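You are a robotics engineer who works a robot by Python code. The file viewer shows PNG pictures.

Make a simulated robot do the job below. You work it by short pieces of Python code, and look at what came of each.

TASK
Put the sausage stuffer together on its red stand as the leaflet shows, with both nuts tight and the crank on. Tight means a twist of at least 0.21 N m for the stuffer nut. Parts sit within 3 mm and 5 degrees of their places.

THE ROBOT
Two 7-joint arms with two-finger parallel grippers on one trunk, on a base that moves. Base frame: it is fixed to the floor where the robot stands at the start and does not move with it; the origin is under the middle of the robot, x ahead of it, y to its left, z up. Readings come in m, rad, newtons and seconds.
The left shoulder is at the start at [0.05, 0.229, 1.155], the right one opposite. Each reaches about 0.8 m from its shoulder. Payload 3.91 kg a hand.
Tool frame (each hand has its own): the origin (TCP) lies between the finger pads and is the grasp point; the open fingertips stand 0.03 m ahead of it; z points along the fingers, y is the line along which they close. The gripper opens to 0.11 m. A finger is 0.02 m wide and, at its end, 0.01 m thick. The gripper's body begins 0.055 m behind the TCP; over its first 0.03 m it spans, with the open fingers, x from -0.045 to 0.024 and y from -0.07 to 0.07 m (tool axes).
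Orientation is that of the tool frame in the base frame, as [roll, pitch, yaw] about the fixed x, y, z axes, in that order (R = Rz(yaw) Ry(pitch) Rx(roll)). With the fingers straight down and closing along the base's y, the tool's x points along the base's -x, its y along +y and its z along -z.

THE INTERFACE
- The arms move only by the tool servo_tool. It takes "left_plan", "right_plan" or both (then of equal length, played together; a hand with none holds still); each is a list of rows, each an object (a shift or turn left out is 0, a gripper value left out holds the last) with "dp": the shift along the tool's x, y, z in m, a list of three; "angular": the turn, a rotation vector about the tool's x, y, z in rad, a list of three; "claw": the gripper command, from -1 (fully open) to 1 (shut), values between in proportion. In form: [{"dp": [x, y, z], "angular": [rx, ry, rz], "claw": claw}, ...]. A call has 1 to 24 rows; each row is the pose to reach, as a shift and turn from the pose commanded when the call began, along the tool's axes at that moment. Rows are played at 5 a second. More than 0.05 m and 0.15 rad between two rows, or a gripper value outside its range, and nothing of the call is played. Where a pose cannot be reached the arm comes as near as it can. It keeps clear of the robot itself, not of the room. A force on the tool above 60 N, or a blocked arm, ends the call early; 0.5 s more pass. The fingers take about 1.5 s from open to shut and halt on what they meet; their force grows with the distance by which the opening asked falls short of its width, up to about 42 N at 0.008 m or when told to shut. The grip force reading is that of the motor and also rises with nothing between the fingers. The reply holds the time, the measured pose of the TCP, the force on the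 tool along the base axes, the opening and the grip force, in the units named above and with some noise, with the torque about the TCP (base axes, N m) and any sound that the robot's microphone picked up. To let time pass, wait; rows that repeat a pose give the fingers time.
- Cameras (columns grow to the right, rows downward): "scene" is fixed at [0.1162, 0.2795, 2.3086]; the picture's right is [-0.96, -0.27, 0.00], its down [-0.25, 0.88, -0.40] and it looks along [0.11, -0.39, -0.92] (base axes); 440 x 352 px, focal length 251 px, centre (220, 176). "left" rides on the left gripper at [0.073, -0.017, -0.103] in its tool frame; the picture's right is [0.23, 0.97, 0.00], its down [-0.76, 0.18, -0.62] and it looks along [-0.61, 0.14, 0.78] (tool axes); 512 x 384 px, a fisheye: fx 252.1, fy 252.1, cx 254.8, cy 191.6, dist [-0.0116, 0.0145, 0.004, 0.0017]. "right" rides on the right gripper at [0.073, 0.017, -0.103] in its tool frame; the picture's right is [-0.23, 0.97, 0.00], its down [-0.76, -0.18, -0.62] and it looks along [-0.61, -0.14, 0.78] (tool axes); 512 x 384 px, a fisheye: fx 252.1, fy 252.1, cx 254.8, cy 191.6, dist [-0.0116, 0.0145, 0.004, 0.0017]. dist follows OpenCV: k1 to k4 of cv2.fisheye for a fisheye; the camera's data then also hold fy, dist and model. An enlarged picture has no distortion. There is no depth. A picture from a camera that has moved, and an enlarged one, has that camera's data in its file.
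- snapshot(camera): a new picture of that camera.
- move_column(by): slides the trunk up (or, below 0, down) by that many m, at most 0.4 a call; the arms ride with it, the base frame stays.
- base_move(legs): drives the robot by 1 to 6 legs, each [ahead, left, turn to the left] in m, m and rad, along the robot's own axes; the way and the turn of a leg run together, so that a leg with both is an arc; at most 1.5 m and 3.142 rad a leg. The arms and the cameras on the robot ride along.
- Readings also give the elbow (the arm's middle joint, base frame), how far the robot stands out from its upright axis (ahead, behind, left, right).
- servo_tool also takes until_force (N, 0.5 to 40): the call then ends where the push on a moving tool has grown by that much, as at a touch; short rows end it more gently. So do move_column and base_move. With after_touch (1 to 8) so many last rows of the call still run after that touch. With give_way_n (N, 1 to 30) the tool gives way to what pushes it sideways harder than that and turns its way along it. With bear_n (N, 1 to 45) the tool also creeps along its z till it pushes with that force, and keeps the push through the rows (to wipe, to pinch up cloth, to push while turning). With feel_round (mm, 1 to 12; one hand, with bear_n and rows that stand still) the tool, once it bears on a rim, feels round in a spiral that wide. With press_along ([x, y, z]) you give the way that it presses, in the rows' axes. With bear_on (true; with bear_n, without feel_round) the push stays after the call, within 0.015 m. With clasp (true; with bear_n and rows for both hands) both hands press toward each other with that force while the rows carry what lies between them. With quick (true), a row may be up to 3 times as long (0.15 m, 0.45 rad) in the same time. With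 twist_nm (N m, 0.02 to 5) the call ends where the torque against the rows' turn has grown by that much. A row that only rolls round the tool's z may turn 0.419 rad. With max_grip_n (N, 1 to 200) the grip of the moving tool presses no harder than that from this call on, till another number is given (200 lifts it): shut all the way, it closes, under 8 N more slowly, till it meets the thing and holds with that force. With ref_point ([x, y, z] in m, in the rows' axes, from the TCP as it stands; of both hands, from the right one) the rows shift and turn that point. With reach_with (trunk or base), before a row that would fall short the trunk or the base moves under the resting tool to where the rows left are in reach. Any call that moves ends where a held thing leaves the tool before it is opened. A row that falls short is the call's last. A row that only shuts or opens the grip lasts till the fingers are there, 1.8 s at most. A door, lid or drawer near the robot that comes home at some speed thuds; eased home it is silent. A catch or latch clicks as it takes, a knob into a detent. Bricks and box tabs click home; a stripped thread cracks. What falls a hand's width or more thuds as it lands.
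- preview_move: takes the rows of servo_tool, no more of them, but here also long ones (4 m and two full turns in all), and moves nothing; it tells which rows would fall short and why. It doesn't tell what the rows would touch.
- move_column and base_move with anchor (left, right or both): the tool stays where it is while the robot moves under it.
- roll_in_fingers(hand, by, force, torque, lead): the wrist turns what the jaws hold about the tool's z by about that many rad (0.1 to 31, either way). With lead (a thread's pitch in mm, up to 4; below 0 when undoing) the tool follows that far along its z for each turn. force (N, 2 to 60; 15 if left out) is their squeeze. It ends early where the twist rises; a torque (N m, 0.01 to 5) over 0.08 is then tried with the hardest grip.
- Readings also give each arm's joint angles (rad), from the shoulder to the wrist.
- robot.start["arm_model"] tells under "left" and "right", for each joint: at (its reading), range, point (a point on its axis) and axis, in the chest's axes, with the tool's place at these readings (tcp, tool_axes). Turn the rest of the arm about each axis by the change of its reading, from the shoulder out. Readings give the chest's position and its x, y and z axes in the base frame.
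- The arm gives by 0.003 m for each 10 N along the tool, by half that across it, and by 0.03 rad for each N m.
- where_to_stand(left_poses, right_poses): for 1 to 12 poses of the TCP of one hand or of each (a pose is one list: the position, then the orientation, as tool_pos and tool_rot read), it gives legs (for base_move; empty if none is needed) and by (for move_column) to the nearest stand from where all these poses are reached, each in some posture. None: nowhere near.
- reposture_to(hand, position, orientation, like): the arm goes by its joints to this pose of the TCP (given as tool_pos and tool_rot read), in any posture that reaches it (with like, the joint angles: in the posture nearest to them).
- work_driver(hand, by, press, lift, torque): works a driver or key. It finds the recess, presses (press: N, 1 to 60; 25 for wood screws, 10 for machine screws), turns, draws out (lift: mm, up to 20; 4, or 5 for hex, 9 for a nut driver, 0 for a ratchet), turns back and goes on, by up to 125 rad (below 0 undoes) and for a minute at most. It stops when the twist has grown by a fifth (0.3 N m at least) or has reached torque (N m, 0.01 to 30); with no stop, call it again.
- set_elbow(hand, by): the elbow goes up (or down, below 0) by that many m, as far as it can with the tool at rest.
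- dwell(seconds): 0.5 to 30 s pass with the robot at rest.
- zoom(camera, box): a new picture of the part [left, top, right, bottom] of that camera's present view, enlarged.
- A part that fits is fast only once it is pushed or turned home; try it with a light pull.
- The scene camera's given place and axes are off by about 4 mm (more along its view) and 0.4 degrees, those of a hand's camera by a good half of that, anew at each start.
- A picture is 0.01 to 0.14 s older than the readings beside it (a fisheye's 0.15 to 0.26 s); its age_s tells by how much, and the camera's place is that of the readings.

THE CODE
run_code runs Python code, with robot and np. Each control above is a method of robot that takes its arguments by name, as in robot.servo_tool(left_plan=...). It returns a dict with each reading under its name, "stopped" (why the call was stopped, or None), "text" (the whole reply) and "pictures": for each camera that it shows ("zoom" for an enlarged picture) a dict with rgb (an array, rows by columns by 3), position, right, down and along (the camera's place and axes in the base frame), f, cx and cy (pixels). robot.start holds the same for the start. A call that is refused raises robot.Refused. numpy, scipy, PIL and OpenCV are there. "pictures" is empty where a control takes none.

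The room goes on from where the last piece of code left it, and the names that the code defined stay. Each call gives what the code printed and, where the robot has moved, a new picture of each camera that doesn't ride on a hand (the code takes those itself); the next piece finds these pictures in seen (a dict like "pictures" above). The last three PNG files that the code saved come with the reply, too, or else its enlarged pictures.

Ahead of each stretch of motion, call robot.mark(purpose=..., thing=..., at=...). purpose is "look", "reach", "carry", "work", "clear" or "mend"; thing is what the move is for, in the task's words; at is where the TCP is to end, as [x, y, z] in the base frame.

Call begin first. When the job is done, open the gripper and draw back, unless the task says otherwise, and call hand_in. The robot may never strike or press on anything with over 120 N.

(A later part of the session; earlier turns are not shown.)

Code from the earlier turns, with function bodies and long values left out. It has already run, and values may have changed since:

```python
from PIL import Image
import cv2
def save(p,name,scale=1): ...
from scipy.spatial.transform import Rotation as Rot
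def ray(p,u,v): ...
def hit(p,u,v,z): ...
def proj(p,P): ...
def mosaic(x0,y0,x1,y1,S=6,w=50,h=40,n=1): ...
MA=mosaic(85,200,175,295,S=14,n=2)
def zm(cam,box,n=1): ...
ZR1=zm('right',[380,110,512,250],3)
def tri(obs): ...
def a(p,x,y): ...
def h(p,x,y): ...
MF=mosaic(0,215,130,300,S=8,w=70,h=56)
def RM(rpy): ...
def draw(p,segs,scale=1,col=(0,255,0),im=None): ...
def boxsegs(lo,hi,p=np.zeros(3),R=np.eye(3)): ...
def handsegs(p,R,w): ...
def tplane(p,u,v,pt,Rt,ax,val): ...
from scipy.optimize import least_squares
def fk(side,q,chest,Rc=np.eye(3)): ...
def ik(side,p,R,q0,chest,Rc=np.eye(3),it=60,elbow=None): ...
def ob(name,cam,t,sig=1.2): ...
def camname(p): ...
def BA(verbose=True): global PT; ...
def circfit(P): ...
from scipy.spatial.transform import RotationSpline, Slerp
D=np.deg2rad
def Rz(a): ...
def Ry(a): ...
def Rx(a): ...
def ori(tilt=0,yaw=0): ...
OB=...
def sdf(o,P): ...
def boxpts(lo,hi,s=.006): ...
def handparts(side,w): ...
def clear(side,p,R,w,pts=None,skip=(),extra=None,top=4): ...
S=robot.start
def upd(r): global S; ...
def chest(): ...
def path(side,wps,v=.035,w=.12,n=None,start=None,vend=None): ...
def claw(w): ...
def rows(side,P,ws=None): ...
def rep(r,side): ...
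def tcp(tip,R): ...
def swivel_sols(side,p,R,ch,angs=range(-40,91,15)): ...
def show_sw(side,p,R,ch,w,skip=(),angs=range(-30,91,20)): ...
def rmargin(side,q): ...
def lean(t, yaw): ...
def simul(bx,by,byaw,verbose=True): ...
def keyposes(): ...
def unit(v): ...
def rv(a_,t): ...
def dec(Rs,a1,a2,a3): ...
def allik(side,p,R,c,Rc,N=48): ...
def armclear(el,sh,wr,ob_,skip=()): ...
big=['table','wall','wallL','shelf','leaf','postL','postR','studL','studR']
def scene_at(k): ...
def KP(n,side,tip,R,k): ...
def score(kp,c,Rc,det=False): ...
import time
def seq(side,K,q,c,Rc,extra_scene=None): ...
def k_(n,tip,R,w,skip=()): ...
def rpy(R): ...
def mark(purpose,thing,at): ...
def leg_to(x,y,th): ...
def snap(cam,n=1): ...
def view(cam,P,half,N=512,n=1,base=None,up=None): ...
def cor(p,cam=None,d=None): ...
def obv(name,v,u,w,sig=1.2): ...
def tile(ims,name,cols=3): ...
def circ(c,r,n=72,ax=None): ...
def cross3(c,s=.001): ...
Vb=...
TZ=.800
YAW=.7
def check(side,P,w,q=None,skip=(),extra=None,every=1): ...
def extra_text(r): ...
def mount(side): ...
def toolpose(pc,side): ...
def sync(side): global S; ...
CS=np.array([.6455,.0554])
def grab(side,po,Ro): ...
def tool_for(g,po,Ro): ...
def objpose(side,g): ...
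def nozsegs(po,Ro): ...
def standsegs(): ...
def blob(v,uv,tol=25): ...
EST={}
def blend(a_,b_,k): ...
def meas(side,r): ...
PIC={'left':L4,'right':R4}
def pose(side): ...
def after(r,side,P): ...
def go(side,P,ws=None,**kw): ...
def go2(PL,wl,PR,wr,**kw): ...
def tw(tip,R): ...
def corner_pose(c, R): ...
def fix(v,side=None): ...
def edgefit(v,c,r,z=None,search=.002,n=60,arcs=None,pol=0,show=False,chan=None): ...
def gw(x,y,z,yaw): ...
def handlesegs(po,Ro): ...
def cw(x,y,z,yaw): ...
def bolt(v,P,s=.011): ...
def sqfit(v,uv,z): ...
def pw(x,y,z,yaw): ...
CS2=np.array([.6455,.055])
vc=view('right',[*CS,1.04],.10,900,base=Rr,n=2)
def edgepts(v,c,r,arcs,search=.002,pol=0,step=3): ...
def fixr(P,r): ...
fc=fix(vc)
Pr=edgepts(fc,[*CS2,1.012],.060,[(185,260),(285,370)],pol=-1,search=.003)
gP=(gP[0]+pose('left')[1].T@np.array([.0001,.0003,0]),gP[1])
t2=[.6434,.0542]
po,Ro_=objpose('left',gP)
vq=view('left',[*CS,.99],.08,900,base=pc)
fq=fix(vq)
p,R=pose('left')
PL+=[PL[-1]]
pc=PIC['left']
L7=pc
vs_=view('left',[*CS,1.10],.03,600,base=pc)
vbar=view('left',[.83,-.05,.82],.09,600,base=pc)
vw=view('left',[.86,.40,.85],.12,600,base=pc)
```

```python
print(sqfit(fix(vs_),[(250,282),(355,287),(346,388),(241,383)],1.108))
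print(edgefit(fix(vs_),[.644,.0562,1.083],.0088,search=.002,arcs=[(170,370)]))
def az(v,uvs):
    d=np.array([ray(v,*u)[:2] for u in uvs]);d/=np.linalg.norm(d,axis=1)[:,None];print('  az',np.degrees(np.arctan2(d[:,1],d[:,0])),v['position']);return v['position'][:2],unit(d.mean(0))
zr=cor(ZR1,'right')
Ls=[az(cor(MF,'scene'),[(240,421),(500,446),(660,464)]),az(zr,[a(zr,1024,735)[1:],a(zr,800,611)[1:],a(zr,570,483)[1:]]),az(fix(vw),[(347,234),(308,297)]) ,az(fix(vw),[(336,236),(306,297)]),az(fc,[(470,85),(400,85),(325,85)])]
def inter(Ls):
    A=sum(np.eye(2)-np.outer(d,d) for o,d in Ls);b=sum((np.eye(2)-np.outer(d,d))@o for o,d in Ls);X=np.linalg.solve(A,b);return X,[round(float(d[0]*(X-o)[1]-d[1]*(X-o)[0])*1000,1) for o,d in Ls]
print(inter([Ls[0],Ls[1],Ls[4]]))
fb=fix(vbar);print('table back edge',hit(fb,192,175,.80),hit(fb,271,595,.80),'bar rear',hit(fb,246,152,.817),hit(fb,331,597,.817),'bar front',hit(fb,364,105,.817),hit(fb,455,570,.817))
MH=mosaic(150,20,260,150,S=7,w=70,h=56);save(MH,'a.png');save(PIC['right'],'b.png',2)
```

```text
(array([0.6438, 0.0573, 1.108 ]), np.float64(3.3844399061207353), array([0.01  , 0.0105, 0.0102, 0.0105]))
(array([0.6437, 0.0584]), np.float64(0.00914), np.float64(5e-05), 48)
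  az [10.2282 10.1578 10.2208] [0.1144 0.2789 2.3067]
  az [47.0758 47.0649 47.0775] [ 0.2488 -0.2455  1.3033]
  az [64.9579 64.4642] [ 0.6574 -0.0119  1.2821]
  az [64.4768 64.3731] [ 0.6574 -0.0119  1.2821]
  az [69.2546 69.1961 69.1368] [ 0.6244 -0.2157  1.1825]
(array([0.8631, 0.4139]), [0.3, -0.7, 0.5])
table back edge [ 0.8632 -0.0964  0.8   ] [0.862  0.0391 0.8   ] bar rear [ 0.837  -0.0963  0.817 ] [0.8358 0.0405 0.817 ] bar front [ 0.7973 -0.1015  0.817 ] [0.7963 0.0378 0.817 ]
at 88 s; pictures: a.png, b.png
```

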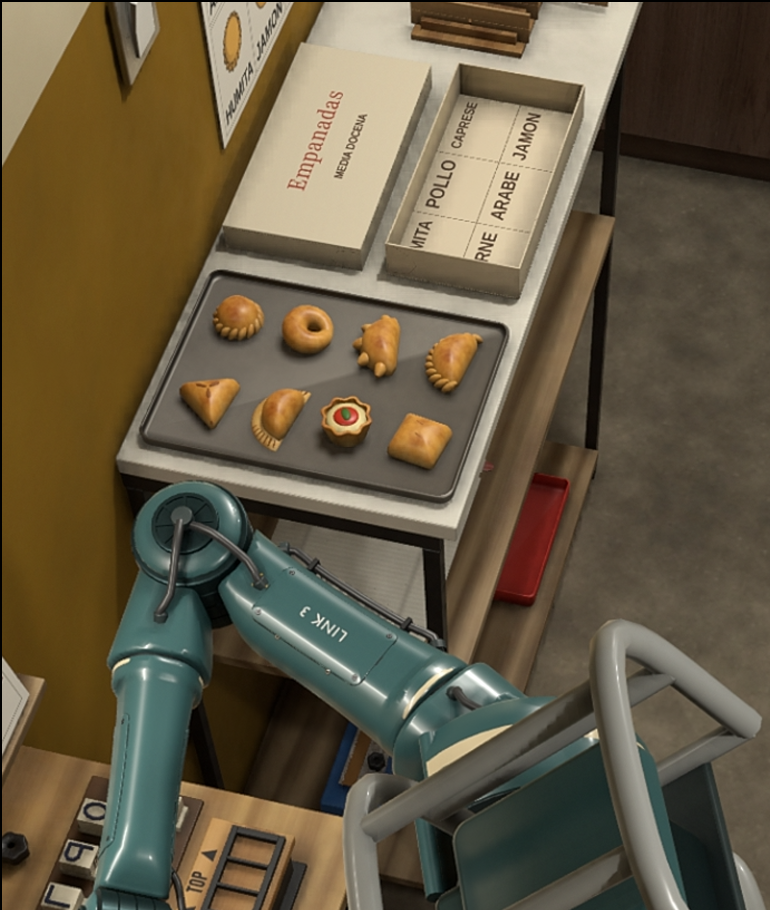

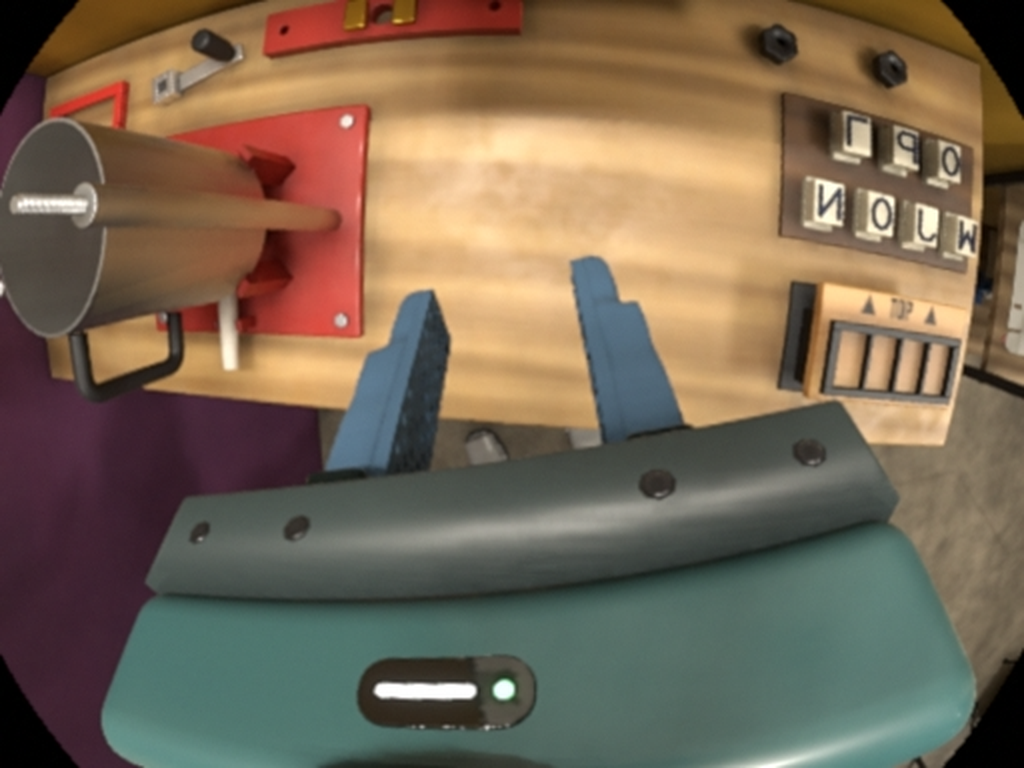

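```python
cH=cor(MH,'scene');d=ray(cH,118,462);X=cH['position']+d*(.863-cH['position'][0])/d[0];print('rack',X,hit(cH,456,530,X[2]))
Xr=hit(cH,456,530,X[2]);OB['rack']=('b',[Xr[0]-.01,-1.6,0],[.87,X[1]+.01,X[2]+.04])
OB['wall']=('b',[.863,-2,0],[1.2,1,3]);OB['wallL']=('b',[-2,.411,0],[1,.8,3]);OB['spindle']=('c',CS,.009,.86,1.109)
def sc_now():
    return {n:OB[n] for n in big+['cyl','handle','spindle','rack']}
def barori(th,ln): return Rz(D(.8))@Ry(-D(ln))@ori(th,-90)
BC=np.array([.820,-.0644])
def best(side,p,R,c,Rc,sc):
    r=allik(side,p,R,c,Rc,72)
    if r is None: return None
    Q,el,mg,sh,wr=r;ok=(mg>.08)&(Q[:,5]>0)&(Q[:,1]<1.9)
    if not ok.any(): return None
    cl=armclear(el[ok],sh,wr,sc);i=cl.argmax();return round(cl[i]*1000),np.round(el[ok][i],2),np.round(Q[ok][i],2),int((cl>.012).sum())
for th in(20,25,30,40,50):
    R=barori(th,4);p=tcp([.811,BC[1],.808],R)
    print('lean',th,clear('left',p,R,.062,skip=['bar','brass',('finger','table')]))
    for bx,by,yaw,hh in((.24,-.19,-15,1.28),(.26,-.19,-20,1.28),(.26,-.14,-20,1.28),(.26,-.14,-20,1.2),(.26,-.10,-25,1.2)):
        print('   ',bx,by,yaw,hh,best('left',p,R,np.array([bx,by,hh]),Rz(D(yaw)),sc_now()))
```

```text
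rack [ 0.863  -0.9268  0.8811] [ 0.4928 -0.9339  0.8811]
lean 20 [(3, 'body', 'wall'), (6, 'finger', 'wall'), (12, 'wrist', 'wall'), (23, 'neck', 'wall')]
    0.24 -0.19 -15 1.28 (23, array([0.64, 0.12, 1.24]), array([ 1.48,  0.65, -2.44,  1.23, -0.74,  0.45, -1.28]), 7)
    0.26 -0.19 -20 1.28 (39, array([0.66, 0.14, 1.25]), array([ 1.51,  0.84, -2.44,  1.42, -0.99,  0.37, -1.08]), 6)
    0.26 -0.14 -20 1.28 (38, array([0.67, 0.17, 1.24]), array([ 1.46,  0.75, -2.34,  1.41, -1.19,  0.4 , -0.83]), 8)
    0.26 -0.14 -20 1.2 (36, array([0.67, 0.19, 1.22]), array([ 1.73,  0.82, -2.45,  1.6 , -1.2 ,  0.48, -0.74]), 5)
    0.26 -0.1 -25 1.2 (36, array([0.69, 0.21, 1.21]), array([ 1.7 ,  0.89, -2.38,  1.66, -1.4 ,  0.51, -0.53]), 7)
lean 25 [(3, 'body', 'wall'), (6, 'finger', 'wall'), (12, 'wrist', 'wall'), (23, 'finger', 'plate')]
    0.24 -0.19 -15 1.28 (30, array([ 0.64, -0.09,  1.23]), array([ 1.47, -0.13,  2.47,  1.21,  1.72,  0.99, -2.6 ]), 10)
    0.26 -0.19 -20 1.28 (34, array([0.66, 0.15, 1.24]), array([ 1.47,  0.87, -2.42,  1.39, -0.72,  0.35, -1.38]), 5)
    0.26 -0.14 -20 1.28 (36, array([0.67, 0.17, 1.24]), array([ 1.48,  0.75, -2.43,  1.39, -0.79,  0.31, -1.2 ]), 9)
    0.26 -0.14 -20 1.2 (32, array([0.66, 0.2 , 1.21]), array([ 1.71,  0.86, -2.45,  1.6 , -1.04,  0.42, -0.93]), 5)
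    0.26 -0.1 -25 1.2 (34, array([0.68, 0.22, 1.21]), array([ 1.68,  0.93, -2.38,  1.66, -1.27,  0.43, -0.68]), 8)
lean 30 [(2, 'body', 'wall'), (6, 'finger', 'wall'), (12, 'wrist', 'wall'), (22, 'finger', 'plate')]
    0.24 -0.19 -15 1.28 (30, array([ 0.64, -0.07,  1.23]), array([ 1.45, -0.08,  2.48,  1.17,  1.75,  1.07, -2.64]), 8)
    0.26 -0.19 -20 1.28 (29, array([0.65, 0.16, 1.24]), array([ 1.43,  0.9 , -2.39,  1.36, -0.44,  0.37, -1.69]), 8)
    0.26 -0.14 -20 1.28 (32, array([0.67, 0.18, 1.24]), array([ 1.45,  0.78, -2.41,  1.37, -0.47,  0.31, -1.56]), 11)
    0.26 -0.14 -20 1.2 (29, array([0.66, 0.21, 1.21]), array([ 1.69,  0.9 , -2.45,  1.58, -0.81,  0.39, -1.19]), 7)
    0.26 -0.1 -25 1.2 (33, array([0.68, 0.23, 1.2 ]), array([ 1.65,  0.97, -2.38,  1.64, -1.08,  0.37, -0.91]), 9)
lean 40 [(2, 'body', 'wall'), (5, 'finger', 'wall'), (11, 'wrist', 'wall'), (20, 'finger', 'plate')]
    0.24 -0.19 -15 1.28 (17, array([0.62, 0.14, 1.21]), array([ 1.35,  0.71, -2.43,  1.07,  0.14,  0.61, -2.19]), 3)
    0.26 -0.19 -20 1.28 (26, array([0.65, 0.16, 1.22]), array([ 1.37,  0.9 , -2.41,  1.26,  0.12,  0.5 , -2.24]), 6)
    0.26 -0.14 -20 1.28 (31, array([0.67, 0.18, 1.23]), array([ 1.4 ,  0.79, -2.45,  1.29,  0.22,  0.42, -2.24]), 9)
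    0.26 -0.14 -20 1.2 (24, array([0.65, 0.22, 1.19]), array([ 1.6 ,  0.96, -2.41,  1.52, -0.3 ,  0.4 , -1.75]), 7)
    0.26 -0.1 -25 1.2 (36, array([0.67, 0.24, 1.2 ]), array([ 1.65,  0.99, -2.47,  1.6 , -0.26,  0.3 , -1.74]), 13)
lean 50 [(1, 'body', 'wall'), (4, 'body', 'knob'), (5, 'finger', 'wall'), (8, 'neck', 'knob')]
    0.24 -0.19 -15 1.28 (0, array([0.62, 0.14, 1.19]), array([ 1.25,  0.69, -2.42,  0.91,  0.4 ,  0.83, -2.41]), 0)
    0.26 -0.19 -20 1.28 (18, array([0.65, 0.16, 1.2 ]), array([ 1.26,  0.88, -2.4 ,  1.12,  0.4 ,  0.73, -2.5 ]), 1)
    0.26 -0.14 -20 1.28 (27, array([0.66, 0.18, 1.21]), array([ 1.31,  0.78, -2.46,  1.16,  0.53,  0.64, -2.54]), 4)
    0.26 -0.14 -20 1.2 (23, array([0.65, 0.22, 1.18]), array([ 1.55,  0.95, -2.45,  1.44,  0.23,  0.54, -2.28]), 7)
    0.26 -0.1 -25 1.2 (37, array([0.65, 0.27, 1.15]), array([ 1.33,  1.1 , -2.1 ,  1.52, -0.19,  0.43, -1.96]), 12)
at 88 s; pictures: none, as the robot has not moved
```

```python
c,Rc=chest();f7=fix(L7,'left')
for n,(u,v_,z) in dict(toe=(706,68,.03),toeL=(722,86,.03),knee=(784,85,.53),kneeL=(800,125,.53)).items():
    X=hit(f7,u/2,v_/2,z);loc=Rc.T@(X-c);print(n,X,loc[:2],(np.array([.25,-.18,0])+Rz(D(-20))@loc)[:2])
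c2=np.array([.25,-.18,1.27]);Rc2=Rz(D(-20))
q=np.array(S['left_joint angles']);p,R=pose('left');qr=np.array(S['right_joint angles'])
for t in np.linspace(0,1,9):
    cc=c+(c2-c)*t;RR2=Rz(D(23.8+(-20-23.8)*t));q,e,pts=ik('left',p,R,q,cc,RR2);pr,Rr_,ptr,_=fk('right',qr,cc,RR2)
    print('%.2f e%.0f m%.2f j%d'%((t,e*1000)+rmargin('left',q)),np.round(q,2),np.round(pts[3],2),clear('left',p,R,.045,pts,top=1),'R',np.round(pr,2),clear('right',pr,Rr_,.04,ptr,top=1))
Rb=barori(22,4)
KB=[k_('over',[.76,.07,1.13],barori(10,2),.06),k_('down',[.795,.02,1.0],Rb,.06),k_('pre',[.808,-.035,.88],Rb,.06),k_('bar',[.811,-.0644,.808],Rb,.06,['bar','brass'])]
qb=seq('left',KB,q,c2,Rc2)
for n,p_,R_2,w,sk in KB: print(n,best('left',p_,R_2,c2,Rc2,sc_now()))
```

```text
toe [ 0.183  -0.0449  0.03  ] [0.102  0.1261] [ 0.3889 -0.0963]
toeL [ 0.1312 -0.0105  0.03  ] [0.0685 0.1785] [ 0.3754 -0.0357]
knee [ 0.2391 -0.0428  0.53  ] [0.1542 0.1054] [ 0.4309 -0.1337]
kneeL [0.1918 0.0116 0.53  ] [0.1328 0.1743] [ 0.4344 -0.0616]
0.00 e0 m0.30 j6 [ 1.75  0.1  -1.56  0.91 -1.45  1.71 -1.28] [0.37 0.16 1.33] [(42, 'finger', 'spindle')] R [ 0.6  -0.2   1.06] [(100, 'cam', 'leaf')]
0.12 e0 m0.30 j6 [ 1.76  0.32 -1.55  1.17 -1.44  1.71 -1.14] [0.39 0.2  1.33] [(42, 'finger', 'spindle')] R [ 0.61 -0.24  1.06] [(90, 'cam', 'leaf')]
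0.25 e0 m0.29 j6 [ 1.76  0.51 -1.55  1.39 -1.43  1.71 -1.02] [0.4  0.23 1.32] [(42, 'finger', 'spindle')] R [ 0.62 -0.29  1.06] [(84, 'cam', 'leaf')]
0.38 e0 m0.28 j6 [ 1.77  0.69 -1.55  1.57 -1.42  1.72 -0.93] [0.42 0.25 1.32] [(42, 'finger', 'spindle')] R [ 0.62 -0.32  1.06] [(83, 'cam', 'leaf')]
0.50 e0 m0.27 j6 [ 1.79  0.87 -1.54  1.74 -1.4   1.74 -0.84] [0.44 0.27 1.32] [(42, 'finger', 'spindle')] R [ 0.62 -0.36  1.06] [(85, 'cam', 'leaf')]
0.62 e0 m0.25 j6 [ 1.8   1.05 -1.53  1.89 -1.39  1.76 -0.77] [0.46 0.28 1.31] [(42, 'finger', 'spindle')] R [ 0.61 -0.4   1.06] [(92, 'cam', 'leaf')]
0.75 e0 m0.22 j6 [ 1.82  1.22 -1.53  2.03 -1.37  1.79 -0.71] [0.47 0.29 1.3 ] [(42, 'finger', 'spindle')] R [ 0.61 -0.44  1.06] [(103, 'cam', 'leaf')]
0.88 e0 m0.18 j6 [ 1.85  1.4  -1.51  2.15 -1.35  1.82 -0.65] [0.49 0.3  1.29] [(40, 'elbow', 'wallL')] R [ 0.59 -0.47  1.06] [(116, 'finger', 'shelf')]
1.00 e0 m0.14 j6 [ 1.88  1.58 -1.49  2.26 -1.32  1.87 -0.62] [0.5  0.3  1.28] [(37, 'elbow', 'wallL')] R [ 0.58 -0.5   1.06] [(130, 'finger', 'shelf')]
over     e0 m0.37 j6 (0.16) [ 1.8  1.5 -1.6  1.9 -1.4  1.6 -0.8] [0.52 0.29 1.28] [(50, 'elbow', 'wallL'), (51, 'body', 'wall'), (56, 'wrist', 'wall')]
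down     e0 m0.75 j4 (0.42) [ 1.5  1.4 -1.7  1.8 -1.3  1.1 -1. ] [0.54 0.28 1.26] [(19, 'body', 'wall'), (23, 'finger', 'wall'), (28, 'wrist', 'wall')]
pre      e0 m0.72 j3 (0.72) [ 1.3  1.1 -1.8  1.6 -1.4  0.8 -0.9] [0.6  0.23 1.23] [(-4, 'cam', 'shelf'), (6, 'body', 'wall'), (10, 'finger', 'wall')]
bar      e0 m0.70 j3 (0.70) [ 1.2  1.  -1.9  1.4 -1.4  0.6 -1. ] [0.62 0.19 1.19] [(3, 'body', 'wall'), (7, 'finger', 'wall'), (12, 'wrist', 'wall')]
over (90, array([0.54, 0.  , 1.53]), array([ 2.65,  0.1 ,  2.49,  1.87,  0.52,  0.9 , -2.19]), 22)
down (66, array([0.53, 0.27, 1.18]), array([ 0.4 ,  1.23, -0.37,  1.77, -1.61,  1.39, -0.92]), 29)
pre (47, array([0.61, 0.22, 1.24]), array([ 1.44,  1.12, -2.01,  1.58, -1.33,  0.7 , -0.94]), 14)
bar (35, array([0.66, 0.15, 1.24]), array([ 1.51,  0.83, -2.43,  1.39, -0.88,  0.39, -1.18]), 6)
at 88 s; pictures: none, as the robot has not moved
```

```python
kn=tri([(cor(Vb[3]),83,826-512),(cor(Vb[4]),793-512,631-512),(cor(MA,'scene'),433,262)]);print('knob top',kn)
OB['knob']=('c',kn[0][:2],.011,TZ,kn[0][2]+.001);OB['crank']=('b',[.775,.075,TZ],[.81,.18,.82])
OB['shelf']=('b',[.742,-.54,1.025],[.87,-.074,1.047])
Rb=barori(30,3);tipB=np.array([.810,BC[1]+.001,.8095])
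def simpath(side,W,q,c,Rc,w,skip=(),extra=None,start=None,v=.025,every=2,top=3):
    P=path(side,W,v=v,start=start)
    for i,(p,R) in enumerate(P):
        q,e,pts=ik(side,p,R,q,c,Rc)
        if i%every==0 or i==len(P)-1:
            cl=clear(side,p,R,w,pts,list(skip)+[('finger','table')],extra,top=200);arm=[x for x in cl if x[1] in('fore','elbow','upper')][0]
            print(i,np.round(p,3),'e%.0f m%.2f j%d'%((e*1000,)+rmargin(side,q)),np.round(pts[3],2),cl[:top],arm)
    return q,P
W=[tw([.74,.075,1.135],barori(12,1)),tw([.795,.04,1.02],barori(26,3)),tw([.806,-.015,.90],Rb),tw(tipB+[0,.012,.03],Rb),tw(tipB,Rb)]
q2,P=simpath('left',W,q,c2,Rc2,.064,skip=['bar','brass'])
print(np.round(q2,2))
pb,_=tw(tipB,Rb);Ro_b=Rz(D(.8));gB0=(Rb.T@(np.array([.810,BC[1],.80])-pb),Rb.T@Ro_b)
barpts=boxpts([-.019,-.109,0],[.019,.109,.016],.008);exB=gB0[0]+barpts@gB0[1].T
def bw(x,y,z): return tool_for(gB0,[x,y,z],Ro_b)
W=[bw(.808,-.054,.835),bw(.803,-.036,.88),bw(.79,.03,.95),bw(.775,.06,1.04),bw(.735,.057,1.125),bw(*CS,1.125),bw(*CS,1.052)]
print('carry');q3,P=simpath('left',W,q2,c2,Rc2,.038,skip=['bar','brass',('load','table')],extra=exB,start=(pb,Rb));print(np.round(q3,2))
```

```text
knob top (array([0.8095, 0.0884, 0.8531]), array([0.7, 0.5, 0.4]))
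0 [0.662 0.066 1.18 ] e0 m0.16 j6 [0.5  0.3  1.28] [(37, 'elbow', 'wallL'), (42, 'finger', 'spindle'), (57, 'upper', 'wallL')] (37, 'elbow', 'wallL')
2 [0.712 0.078 1.173] e0 m0.26 j6 [0.5  0.3  1.28] [(39, 'elbow', 'wallL'), (39, 'finger', 'spindle'), (59, 'upper', 'wallL')] (39, 'elbow', 'wallL')
4 [0.748 0.081 1.158] e0 m0.39 j6 [0.51 0.3  1.28] [(42, 'elbow', 'wallL'), (57, 'finger', 'spindle'), (61, 'body', 'wall')] (42, 'elbow', 'wallL')
6 [0.773 0.072 1.117] e0 m0.59 j6 [0.51 0.3  1.27] [(37, 'body', 'wall'), (41, 'finger', 'wall'), (42, 'wrist', 'wall')] (45, 'elbow', 'wallL')
8 [0.79  0.058 1.064] e0 m0.77 j4 [0.52 0.29 1.27] [(20, 'body', 'wall'), (24, 'finger', 'wall'), (27, 'wrist', 'wall')] (40, 'fore', 'wall')
10 [0.797 0.043 1.017] e0 m0.79 j3 [0.54 0.28 1.26] [(13, 'body', 'wall'), (17, 'finger', 'wall'), (21, 'wrist', 'wall')] (34, 'fore', 'wall')
12 [0.801 0.022 0.971] e0 m0.74 j3 [0.56 0.27 1.25] [(9, 'body', 'wall'), (13, 'finger', 'wall'), (17, 'wrist', 'wall')] (30, 'fore', 'wall')
14 [ 0.804 -0.     0.926] e0 m0.71 j3 [0.58 0.25 1.24] [(6, 'body', 'wall'), (9, 'finger', 'wall'), (13, 'wrist', 'wall')] (26, 'fore', 'wall')
16 [ 0.808 -0.027  0.883] e0 m0.70 j3 [0.6  0.22 1.22] [(3, 'body', 'wall'), (6, 'finger', 'wall'), (10, 'wrist', 'wall')] (23, 'fore', 'wall')
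18 [ 0.808 -0.046  0.843] e0 m0.71 j3 [0.62 0.2  1.19] [(2, 'body', 'wall'), (5, 'finger', 'wall'), (10, 'wrist', 'wall')] (11, 'fore', 'studL')
19 [ 0.808 -0.048  0.835] e0 m0.71 j3 [0.62 0.19 1.19] [(2, 'body', 'wall'), (5, 'finger', 'wall'), (8, 'fore', 'studL')] (8, 'fore', 'studL')
[ 1.15  0.99 -1.86  1.34 -1.05  0.57 -1.28]
carry
0 [ 0.808 -0.046  0.845] e0 m0.70 j3 [0.62 0.2  1.19] [(3, 'body', 'wall'), (10, 'wrist', 'wall'), (12, 'fore', 'studL')] (12, 'fore', 'studL')
2 [ 0.805 -0.031  0.89 ] e0 m0.68 j3 [0.6  0.22 1.22] [(6, 'body', 'wall'), (8, 'cam', 'shelf'), (13, 'wrist', 'wall')] (26, 'fore', 'wall')
4 [ 0.799 -0.007  0.932] e0 m0.69 j3 [0.58 0.25 1.24] [(12, 'body', 'wall'), (19, 'wrist', 'wall'), (28, 'finger', 'wall')] (32, 'fore', 'wall')
6 [0.792 0.031 0.967] e0 m0.72 j3 [0.55 0.27 1.25] [(19, 'body', 'wall'), (26, 'wrist', 'wall'), (29, 'body', 'cyl')] (39, 'fore', 'wall')
8 [0.785 0.057 1.007] e0 m0.76 j3 [0.52 0.29 1.26] [(26, 'body', 'wall'), (33, 'wrist', 'wall'), (38, 'load', 'shelf')] (46, 'fore', 'wall')
10 [0.778 0.074 1.056] e0 m0.77 j4 [0.5  0.3  1.27] [(23, 'load', 'shelf'), (33, 'body', 'wall'), (39, 'elbow', 'wallL')] (39, 'elbow', 'wallL')
12 [0.765 0.075 1.108] e0 m0.71 j4 [0.49 0.31 1.27] [(33, 'elbow', 'wallL'), (35, 'load', 'shelf'), (45, 'load', 'leaf')] (33, 'elbow', 'wallL')
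14 [0.742 0.073 1.157] e0 m0.60 j6 [0.47 0.31 1.27] [(28, 'elbow', 'wallL'), (44, 'load', 'leaf'), (48, 'upper', 'wallL')] (28, 'elbow', 'wallL')
16 [0.695 0.072 1.16 ] e0 m0.45 j4 [0.44 0.32 1.26] [(18, 'elbow', 'wallL'), (25, 'finger', 'spindle'), (28, 'load', 'spindle')] (18, 'elbow', 'wallL')
18 [0.644 0.071 1.16 ] e0 m0.28 j4 [0.39 0.33 1.25] [(13, 'elbow', 'wallL'), (16, 'load', 'spindle'), (23, 'finger', 'spindle')] (13, 'elbow', 'wallL')
20 [0.644 0.071 1.126] e0 m0.26 j4 [0.38 0.33 1.25] [(-5, 'load', 'spindle'), (7, 'load', 'studL'), (7, 'load', 'studR')] (13, 'elbow', 'wallL')
22 [0.644 0.071 1.087] e0 m0.26 j4 [0.38 0.33 1.25] [(-5, 'load', 'spindle'), (0, 'load', 'postL'), (0, 'load', 'postR')] (13, 'elbow', 'wallL')
[ 1.69  1.97 -1.73  2.25 -1.23  1.22 -1.01]
at 88 s; pictures: none, as the robot has not moved
```

```python
def quick(side,poses,q,c,Rc,scs,n=5):
    out=[];pp,RR_,_,_=fk(side,q,c,Rc);prev=(pp,RR_);g=1 if side=='left' else -1
    for (p,R),sc in zip(poses,scs):
        sl=Slerp([0,1],Rot.from_matrix([prev[1],R]));mm=9;cm=9;em=0
        for t in np.linspace(0,1,n+1)[1:]:
            pt=prev[0]+(p-prev[0])*t;Rt=sl(t).as_matrix();q,e,pts=ik(side,pt,Rt,q,c,Rc,it=8);mm=min(mm,rmargin(side,q)[0]);em=max(em,e)
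            cm=min(cm,armclear(pts[3][None],pts[1],pts[5],sc)[0])
        prev=(p,R);out.append((round(cm*1000),round(mm,2),round(em*1000)))
    return q,out
scA=sc_now();scB=dict(scA);scB['barP']=('b',[.626,-.055,1.052],[.666,.165,1.068]);scC=dict(scB);scC['studL']=('c',[.6447,.1451],.018,1.06,1.087);scC['studR']=('c',[.6467,-.0351],.018,1.06,1.087)
def plan2(th,thc):
    Rb=barori(th,0)
    return [tw([.795,.04,1.02],Rb),tw([.803,-.0644,.81],Rb),tw([.775,.06,1.06],Rb),tw([*CS,1.125],Rb),tw([*CS,1.06],Rb),tw([.60,.05,1.14],ori(0,-60)),tw([.6467,-.035,1.072],ori(0,-45)),tw([.6447,.145,1.072],ori(0,-45)),tw([.78,.19,1.1],ori(thc,-80)),tw([.79,.163,.81],ori(thc,-77)),tw([.77,.17,1.12],ori(thc,-80)),tw([*CS,1.10],ori(thc,-90))],[scA]*5+[scB]*3+[scC]*4
t0=time.time()
for bx,by,yaw in((.22,-.22,-20),(.25,-.22,-20),(.22,-.25,-25),(.25,-.25,-15),(.22,-.19,-25),(.25,-.22,-10)):
    cc2=np.array([bx,by,1.27]);RR2=Rz(D(yaw));q=np.array(S['left_joint angles']);p,R=pose('left')
    for t in np.linspace(0,1,7): q,e,pts=ik('left',p,R,q,c+(cc2-c)*t,Rz(D(23.8+(yaw-23.8)*t)),it=10)
    for up in(0,.05,.09):
        qq=ik('left',p,R,q,cc2,RR2,elbow=pts[3]+[0,-.01*0,up],it=40)[0] if up else q
        qf,o=quick('left',*[plan2(28,15)[0]],qq,cc2,RR2,plan2(28,15)[1])
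        print(bx,by,yaw,up,[x[0] for x in o],[x[1] for x in o],max(x[2] for x in o))
print(time.time()-t0)
```

```text
0.22 -0.22 -20 0 [55, 7, 26, 55, 54, 54, 68, 54, 56, 19, 47, 58] [np.float64(0.27), np.float64(0.69), np.float64(0.67), np.float64(0.46), np.float64(0.46), np.float64(0.14), np.float64(0.19), np.float64(0.28), np.float64(0.37), np.float64(0.57), np.float64(0.34), np.float64(0.35)] 0
0.22 -0.22 -20 0.05 [55, 7, 23, 54, 54, 54, 68, 54, 56, 19, 46, 58] [np.float64(0.27), np.float64(0.76), np.float64(0.66), np.float64(0.47), np.float64(0.46), np.float64(0.15), np.float64(0.19), np.float64(0.28), np.float64(0.38), np.float64(0.57), np.float64(0.34), np.float64(0.36)] 0
0.22 -0.22 -20 0.09 [56, 6, 21, 54, 54, 53, 68, 54, 56, 18, 46, 58] [np.float64(0.28), np.float64(0.81), np.float64(0.66), np.float64(0.47), np.float64(0.46), np.float64(0.16), np.float64(0.19), np.float64(0.28), np.float64(0.38), np.float64(0.57), np.float64(0.34), np.float64(0.36)] 0
0.25 -0.22 -20 0 [55, 21, 34, 54, 54, 53, 63, 52, 53, 29, 54, 55] [np.float64(0.25), np.float64(0.6), np.float64(0.58), np.float64(0.37), np.float64(0.36), np.float64(0.09), np.float64(0.09), np.float64(0.17), np.float64(0.36), np.float64(0.52), np.float64(0.32), np.float64(0.28)] 0
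0.25 -0.22 -20 0.05 [55, 12, 27, 53, 52, 52, 62, 53, 53, 28, 52, 54] [np.float64(0.27), np.float64(0.75), np.float64(0.68), np.float64(0.37), np.float64(0.36), np.float64(0.09), np.float64(0.09), np.float64(0.17), np.float64(0.4), np.float64(0.59), np.float64(0.34), np.float64(0.28)] 0
0.25 -0.22 -20 0.09 [55, 4, 22, 52, 52, 53, 61, 55, 55, 27, 52, 54] [np.float64(0.29), np.float64(0.88), np.float64(0.68), np.float64(0.37), np.float64(0.36), np.float64(0.09), np.float64(0.09), np.float64(0.17), np.float64(0.42), np.float64(0.61), np.float64(0.37), np.float64(0.28)] 0
0.22 -0.25 -25 0 [56, 5, 30, 99, 99, 97, 99, 95, 80, 12, 43, 100] [np.float64(0.19), np.float64(0.45), np.float64(0.4), np.float64(0.29), np.float64(0.32), np.float64(0.05), np.float64(0.12), np.float64(0.24), np.float64(0.31), np.float64(0.32), np.float64(0.23), np.float64(0.23)] 0
0.22 -0.25 -25 0.05 [56, 1, 26, 94, 94, 94, 97, 96, 81, 9, 41, 94] [np.float64(0.27), np.float64(0.73), np.float64(0.61), np.float64(0.45), np.float64(0.48), np.float64(0.19), np.float64(0.18), np.float64(0.24), np.float64(0.37), np.float64(0.57), np.float64(0.31), np.float64(0.34)] 0
0.22 -0.25 -25 0.09 [56, -1, 24, 96, 96, 97, 103, 107, 81, 6, 40, 99] [np.float64(0.35), np.float64(0.87), np.float64(0.64), np.float64(0.47), np.float64(0.46), np.float64(0.19), np.float64(0.18), np.float64(0.24), np.float64(0.43), np.float64(0.62), np.float64(0.39), np.float64(0.41)] 0
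0.25 -0.25 -15 0 [56, 6, 25, 73, 73, 73, 80, 72, 74, 14, 43, 74] [np.float64(0.27), np.float64(0.7), np.float64(0.65), np.float64(0.45), np.float64(0.46), np.float64(0.14), np.float64(0.17), np.float64(0.24), np.float64(0.37), np.float64(0.55), np.float64(0.33), np.float64(0.35)] 0
0.25 -0.25 -15 0.05 [56, 6, 22, 73, 72, 72, 80, 72, 73, 14, 42, 74] [np.float64(0.27), np.float64(0.76), np.float64(0.65), np.float64(0.47), np.float64(0.46), np.float64(0.15), np.float64(0.17), np.float64(0.24), np.float64(0.37), np.float64(0.55), np.float64(0.33), np.float64(0.35)] 0
0.25 -0.25 -15 0.09 [56, 6, 20, 72, 72, 72, 80, 73, 73, 13, 42, 74] [np.float64(0.27), np.float64(0.81), np.float64(0.64), np.float64(0.47), np.float64(0.46), np.float64(0.16), np.float64(0.17), np.float64(0.24), np.float64(0.37), np.float64(0.55), np.float64(0.33), np.float64(0.35)] 0
0.22 -0.19 -25 0 [55, 22, 36, 38, 37, 37, 53, 36, 37, 32, 53, 41] [np.float64(0.25), np.float64(0.58), np.float64(0.55), np.float64(0.38), np.float64(0.36), np.float64(0.12), np.float64(0.12), np.float64(0.21), np.float64(0.35), np.float64(0.45), np.float64(0.31), np.float64(0.3)] 0
0.22 -0.19 -25 0.05 [55, 13, 29, 35, 35, 35, 52, 36, 37, 31, 53, 39] [np.float64(0.28), np.float64(0.74), np.float64(0.69), np.float64(0.38), np.float64(0.36), np.float64(0.12), np.float64(0.12), np.float64(0.21), np.float64(0.41), np.float64(0.6), np.float64(0.35), np.float64(0.3)] 0
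0.22 -0.19 -25 0.09 [54, 5, 24, 35, 35, 35, 52, 38, 38, 30, 53, 39] [np.float64(0.29), np.float64(0.87), np.float64(0.7), np.float64(0.38), np.float64(0.36), np.float64(0.12), np.float64(0.12), np.float64(0.21), np.float64(0.43), np.float64(0.62), np.float64(0.38), np.float64(0.3)] 0
0.25 -0.22 -10 0 [55, -7, 11, 37, 36, 36, 57, 38, 40, 22, 47, 42] [np.float64(0.32), np.float64(0.85), np.float64(0.68), np.float64(0.45), np.float64(0.44), np.float64(0.19), np.float64(0.2), np.float64(0.3), np.float64(0.4), np.float64(0.57), np.float64(0.38), np.float64(0.38)] 0
0.25 -0.22 -10 0.05 [55, 4, 21, 37, 37, 37, 56, 38, 40, 23, 50, 42] [np.float64(0.36), np.float64(0.67), np.float64(0.65), np.float64(0.45), np.float64(0.44), np.float64(0.2), np.float64(0.2), np.float64(0.3), np.float64(0.39), np.float64(0.61), np.float64(0.42), np.float64(0.38)] 0
0.25 -0.22 -10 0.09 [55, 11, 29, 38, 37, 37, 56, 38, 40, 24, 52, 42] [np.float64(0.39), np.float64(0.54), np.float64(0.51), np.float64(0.45), np.float64(0.44), np.float64(0.2), np.float64(0.2), np.float64(0.3), np.float64(0.38), np.float64(0.46), np.float64(0.42), np.float64(0.38)] 0
5.994839429855347
at 88 s; pictures: none, as the robot has not moved
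```

```python
lg=leg_to(.245,-.21,-21);print(lg)
mark('reach','crossbar',pose('left')[0])
r=upd(robot.base_move(legs=[lg],anchor='left'));rep(r,'left');rep(r,'right');extra_text(r);print(r['robot x, y, heading'])
for s_ in('left','right'): EST[s_]=meas(s_,r);print(EST[s_][0])
save(PIC['right'],'a.png',2)
```

```text
[0.10676093591684821, -0.011365363107499917, -0.7825198324334015]
t 96.1 stopped stopped in leg 1: the robot was blocked (the scanner: something stands in the base's way); the commanded pose is now the measured one pos [0.6537 0.0558 1.1788] rot [-3.139, -0.003, -1.702] F [-0.4, -0.2, -0.2] T [-0.02, -0.04, -0.01] w 0.0445 grip 0.0 elb [0.4644, 0.2823, 1.3006] q [1.81, 1.218, -1.52, 1.984, -1.382, 1.785, -0.761] chest [0.2183, -0.1992, 1.2695]
t 96.1 stopped stopped in leg 1: the robot was blocked (the scanner: something stands in the base's way); the commanded pose is now the measured one pos [ 0.6016 -0.4484  1.0584] rot [-3.141, -0.429, -0.305] F [0.8, -0.1, 0.6] T [-0.01, 0.01, 0.01] w 0.04 grip 0.1 elb [0.3993, -0.6951, 1.2813] q [1.646, 0.899, -1.803, 2.258, -2.082, 1.396, 1.587] chest [0.2183, -0.1992, 1.2695]
  >> ['stops so far: 1', "stopped in leg 1: the robot was blocked (the scanner: something stands in the base's way); the commanded pose is now the measured one"]
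[0.2217, -0.1989, -0.15]
[0.6533 0.0563 1.1787]
[ 0.6012 -0.448   1.0579]
at 96 s; pictures: scene, a.png
```

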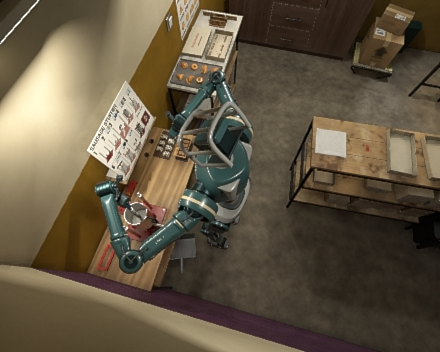

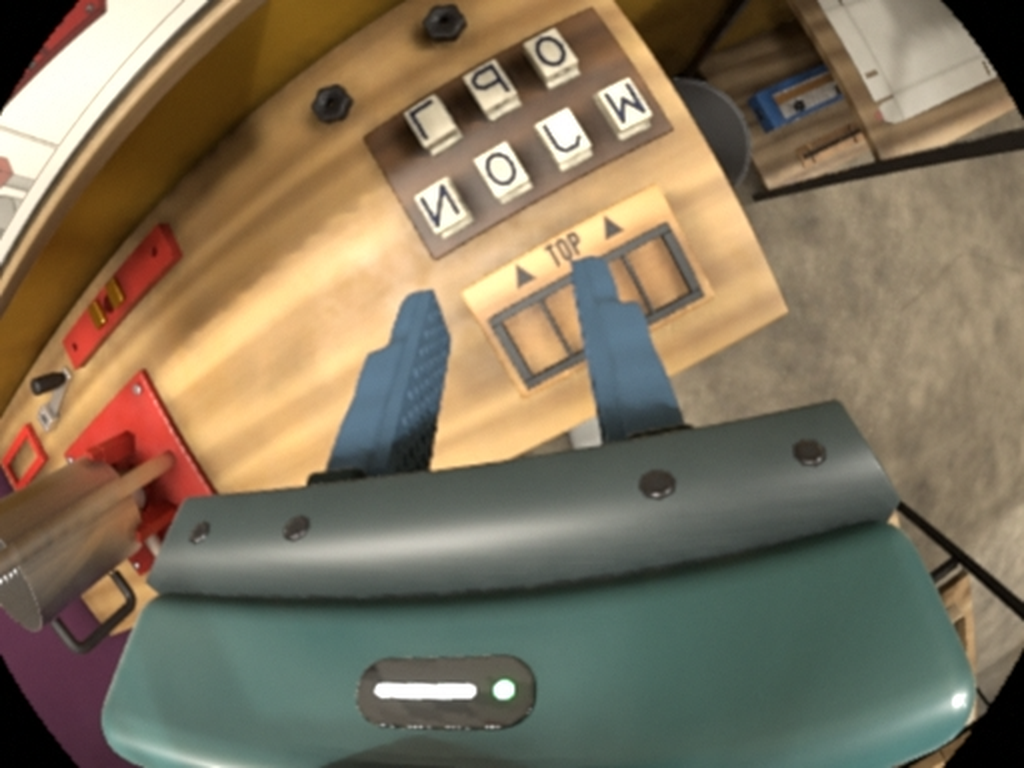

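```python
print(r['stands out'],r['chest axes'])
MI=mosaic(160,170,270,290,S=8,w=70,h=56)
c,Rc=chest();cI=cor(MI,'scene')
dust=[[PT['dust'],PT['dust2']*[1,1,0]]]
im=draw(cI,dust+[[np.array([.495,-.58,.52]),np.array([.495,.38,.52])]])
Image.fromarray(im).save('a.png');save(PIC['left'],'b.png',2)
```

```text
[0.459, 0.295, 0.576, 0.524] [[0.9883, -0.1524, 0.0], [0.1524, 0.9883, 0.0], [0.0, 0.0, 1.0]]
at 96 s; pictures: a.png, b.png
```

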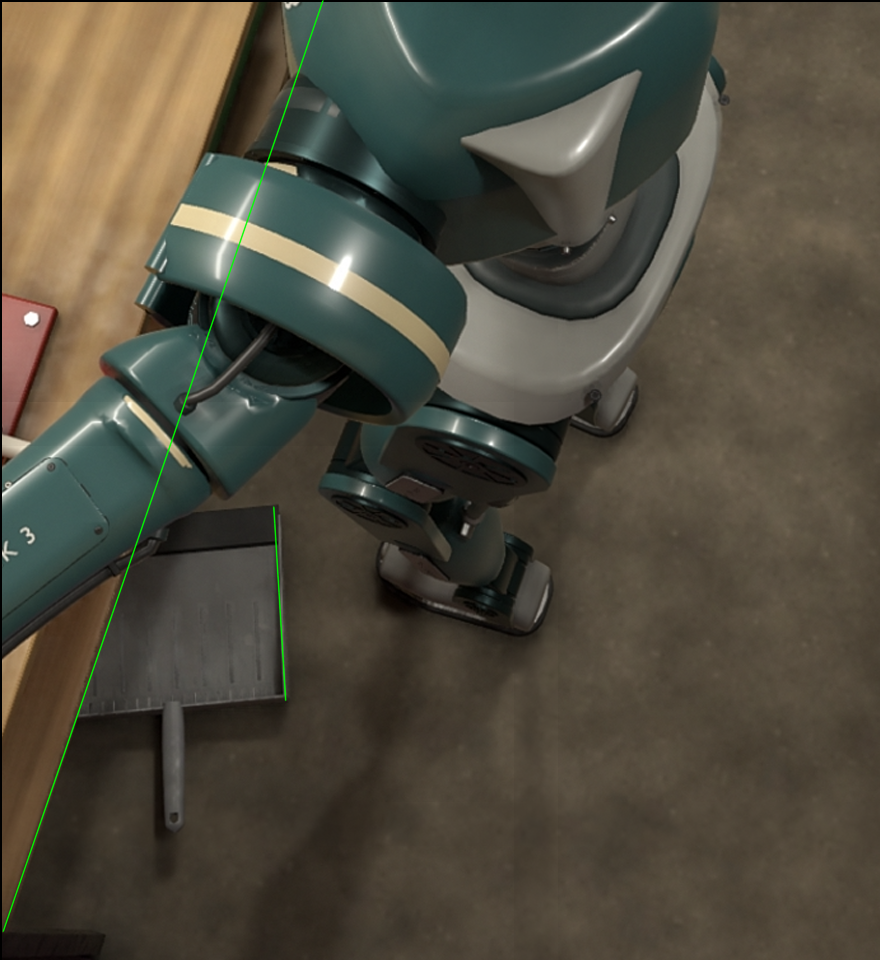

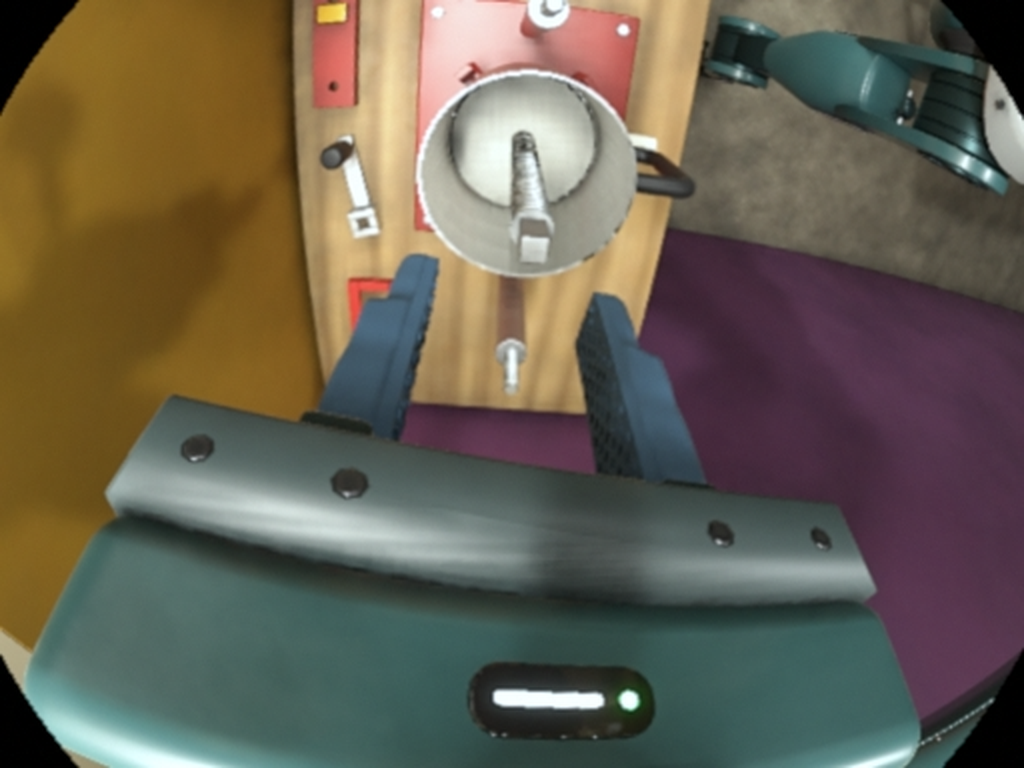

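```python
q=np.array(S['left_joint angles']);p,R,pts,_=fk('left',q,c,Rc)
vf=view('scene',(pts[3]+pts[5])/2,.22,800);cf=cor(vf)
ax=unit(pts[3]-pts[5]);sd=unit(np.cross(ax,(pts[3]+pts[5])/2-cf['position']))
Image.fromarray(draw(cf,[[pts[5]+sd*r_,pts[3]+sd*r_] for r_ in(-.04,-.03,0,.03,.04)])).save('a.png')
for th in(22,26,30,35):
    R=barori(th,3);p=tcp([.806,BC[1],.81],R)
    for hh in(1.283,1.24,1.2):
        print(th,hh,best('left',p,R,np.array([c[0],c[1],hh]),Rc,sc_now()))
for thc,ln in((15,0),(30,0),(45,0)):
    R=ori(thc,-77);p=tcp([.79,.163,.81],R)
    for hh in(1.283,1.2): print('crank',thc,hh,best('left',p,R,np.array([c[0],c[1],hh]),Rc,scC))
```

```text
22 1.283 (16, array([ 0.6 , -0.06,  1.23]), array([ 1.43, -0.16,  2.48,  0.95,  1.49,  0.94, -2.35]), 1)
22 1.24 (13, array([ 0.6 , -0.08,  1.22]), array([ 1.55, -0.21,  2.47,  1.1 ,  1.5 ,  0.99, -2.38]), 1)
22 1.2 (9, array([ 0.59, -0.09,  1.21]), array([ 1.66, -0.25,  2.46,  1.2 ,  1.49,  1.03, -2.39]), 0)
26 1.283 (11, array([ 0.59, -0.06,  1.21]), array([ 1.39, -0.15,  2.41,  0.93,  1.61,  1.03, -2.39]), 0)
26 1.24 (12, array([ 0.6 , -0.07,  1.21]), array([ 1.54, -0.17,  2.47,  1.08,  1.55,  1.04, -2.43]), 0)
26 1.2 (7, array([ 0.6 , -0.08,  1.21]), array([ 1.64, -0.21,  2.46,  1.19,  1.53,  1.08, -2.43]), 0)
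30 1.283 (10, array([ 0.6 , -0.05,  1.21]), array([ 1.37, -0.11,  2.42,  0.89,  1.65,  1.08, -2.42]), 0)
30 1.24 (10, array([ 0.6 , -0.06,  1.21]), array([ 1.52, -0.14,  2.47,  1.05,  1.59,  1.09, -2.46]), 0)
30 1.2 (5, array([0.58, 0.15, 1.18]), array([ 1.56,  0.64, -2.32,  1.16, -0.52,  0.67, -1.53]), 0)
35 1.283 (7, array([ 0.6 , -0.03,  1.2 ]), array([ 1.34, -0.06,  2.43,  0.83,  1.69,  1.15, -2.45]), 0)
35 1.24 (11, array([ 0.6 , -0.04,  1.2 ]), array([ 1.48, -0.09,  2.48,  1.01,  1.63,  1.16, -2.5 ]), 0)
35 1.2 (5, array([ 0.6 , -0.05,  1.19]), array([ 1.59, -0.13,  2.47,  1.13,  1.62,  1.21, -2.51]), 0)
crank 15 1.283 (16, array([0.55, 0.19, 1.22]), array([ 1.36,  0.79, -2.39,  0.81, -0.52,  0.79, -1.64]), 9)
crank 15 1.2 (24, array([0.5 , 0.25, 1.14]), array([ 1.26,  1.04, -1.69,  1.08, -1.25,  1.06, -1.28]), 18)
crank 30 1.283 (31, array([0.52, 0.21, 1.16]), array([ 1.02,  0.84, -1.69,  0.56, -0.68,  1.04, -1.86]), 21)
crank 30 1.2 (55, array([0.49, 0.25, 1.12]), array([ 1.04,  1.06, -1.41,  0.93, -1.02,  1.11, -1.57]), 26)
crank 45 1.283 None
crank 45 1.2 (64, array([0.48, 0.22, 1.04]), array([ 0.64,  0.81, -0.33,  0.68, -1.49,  1.48, -1.76]), 31)
at 96 s; pictures: a.png
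```

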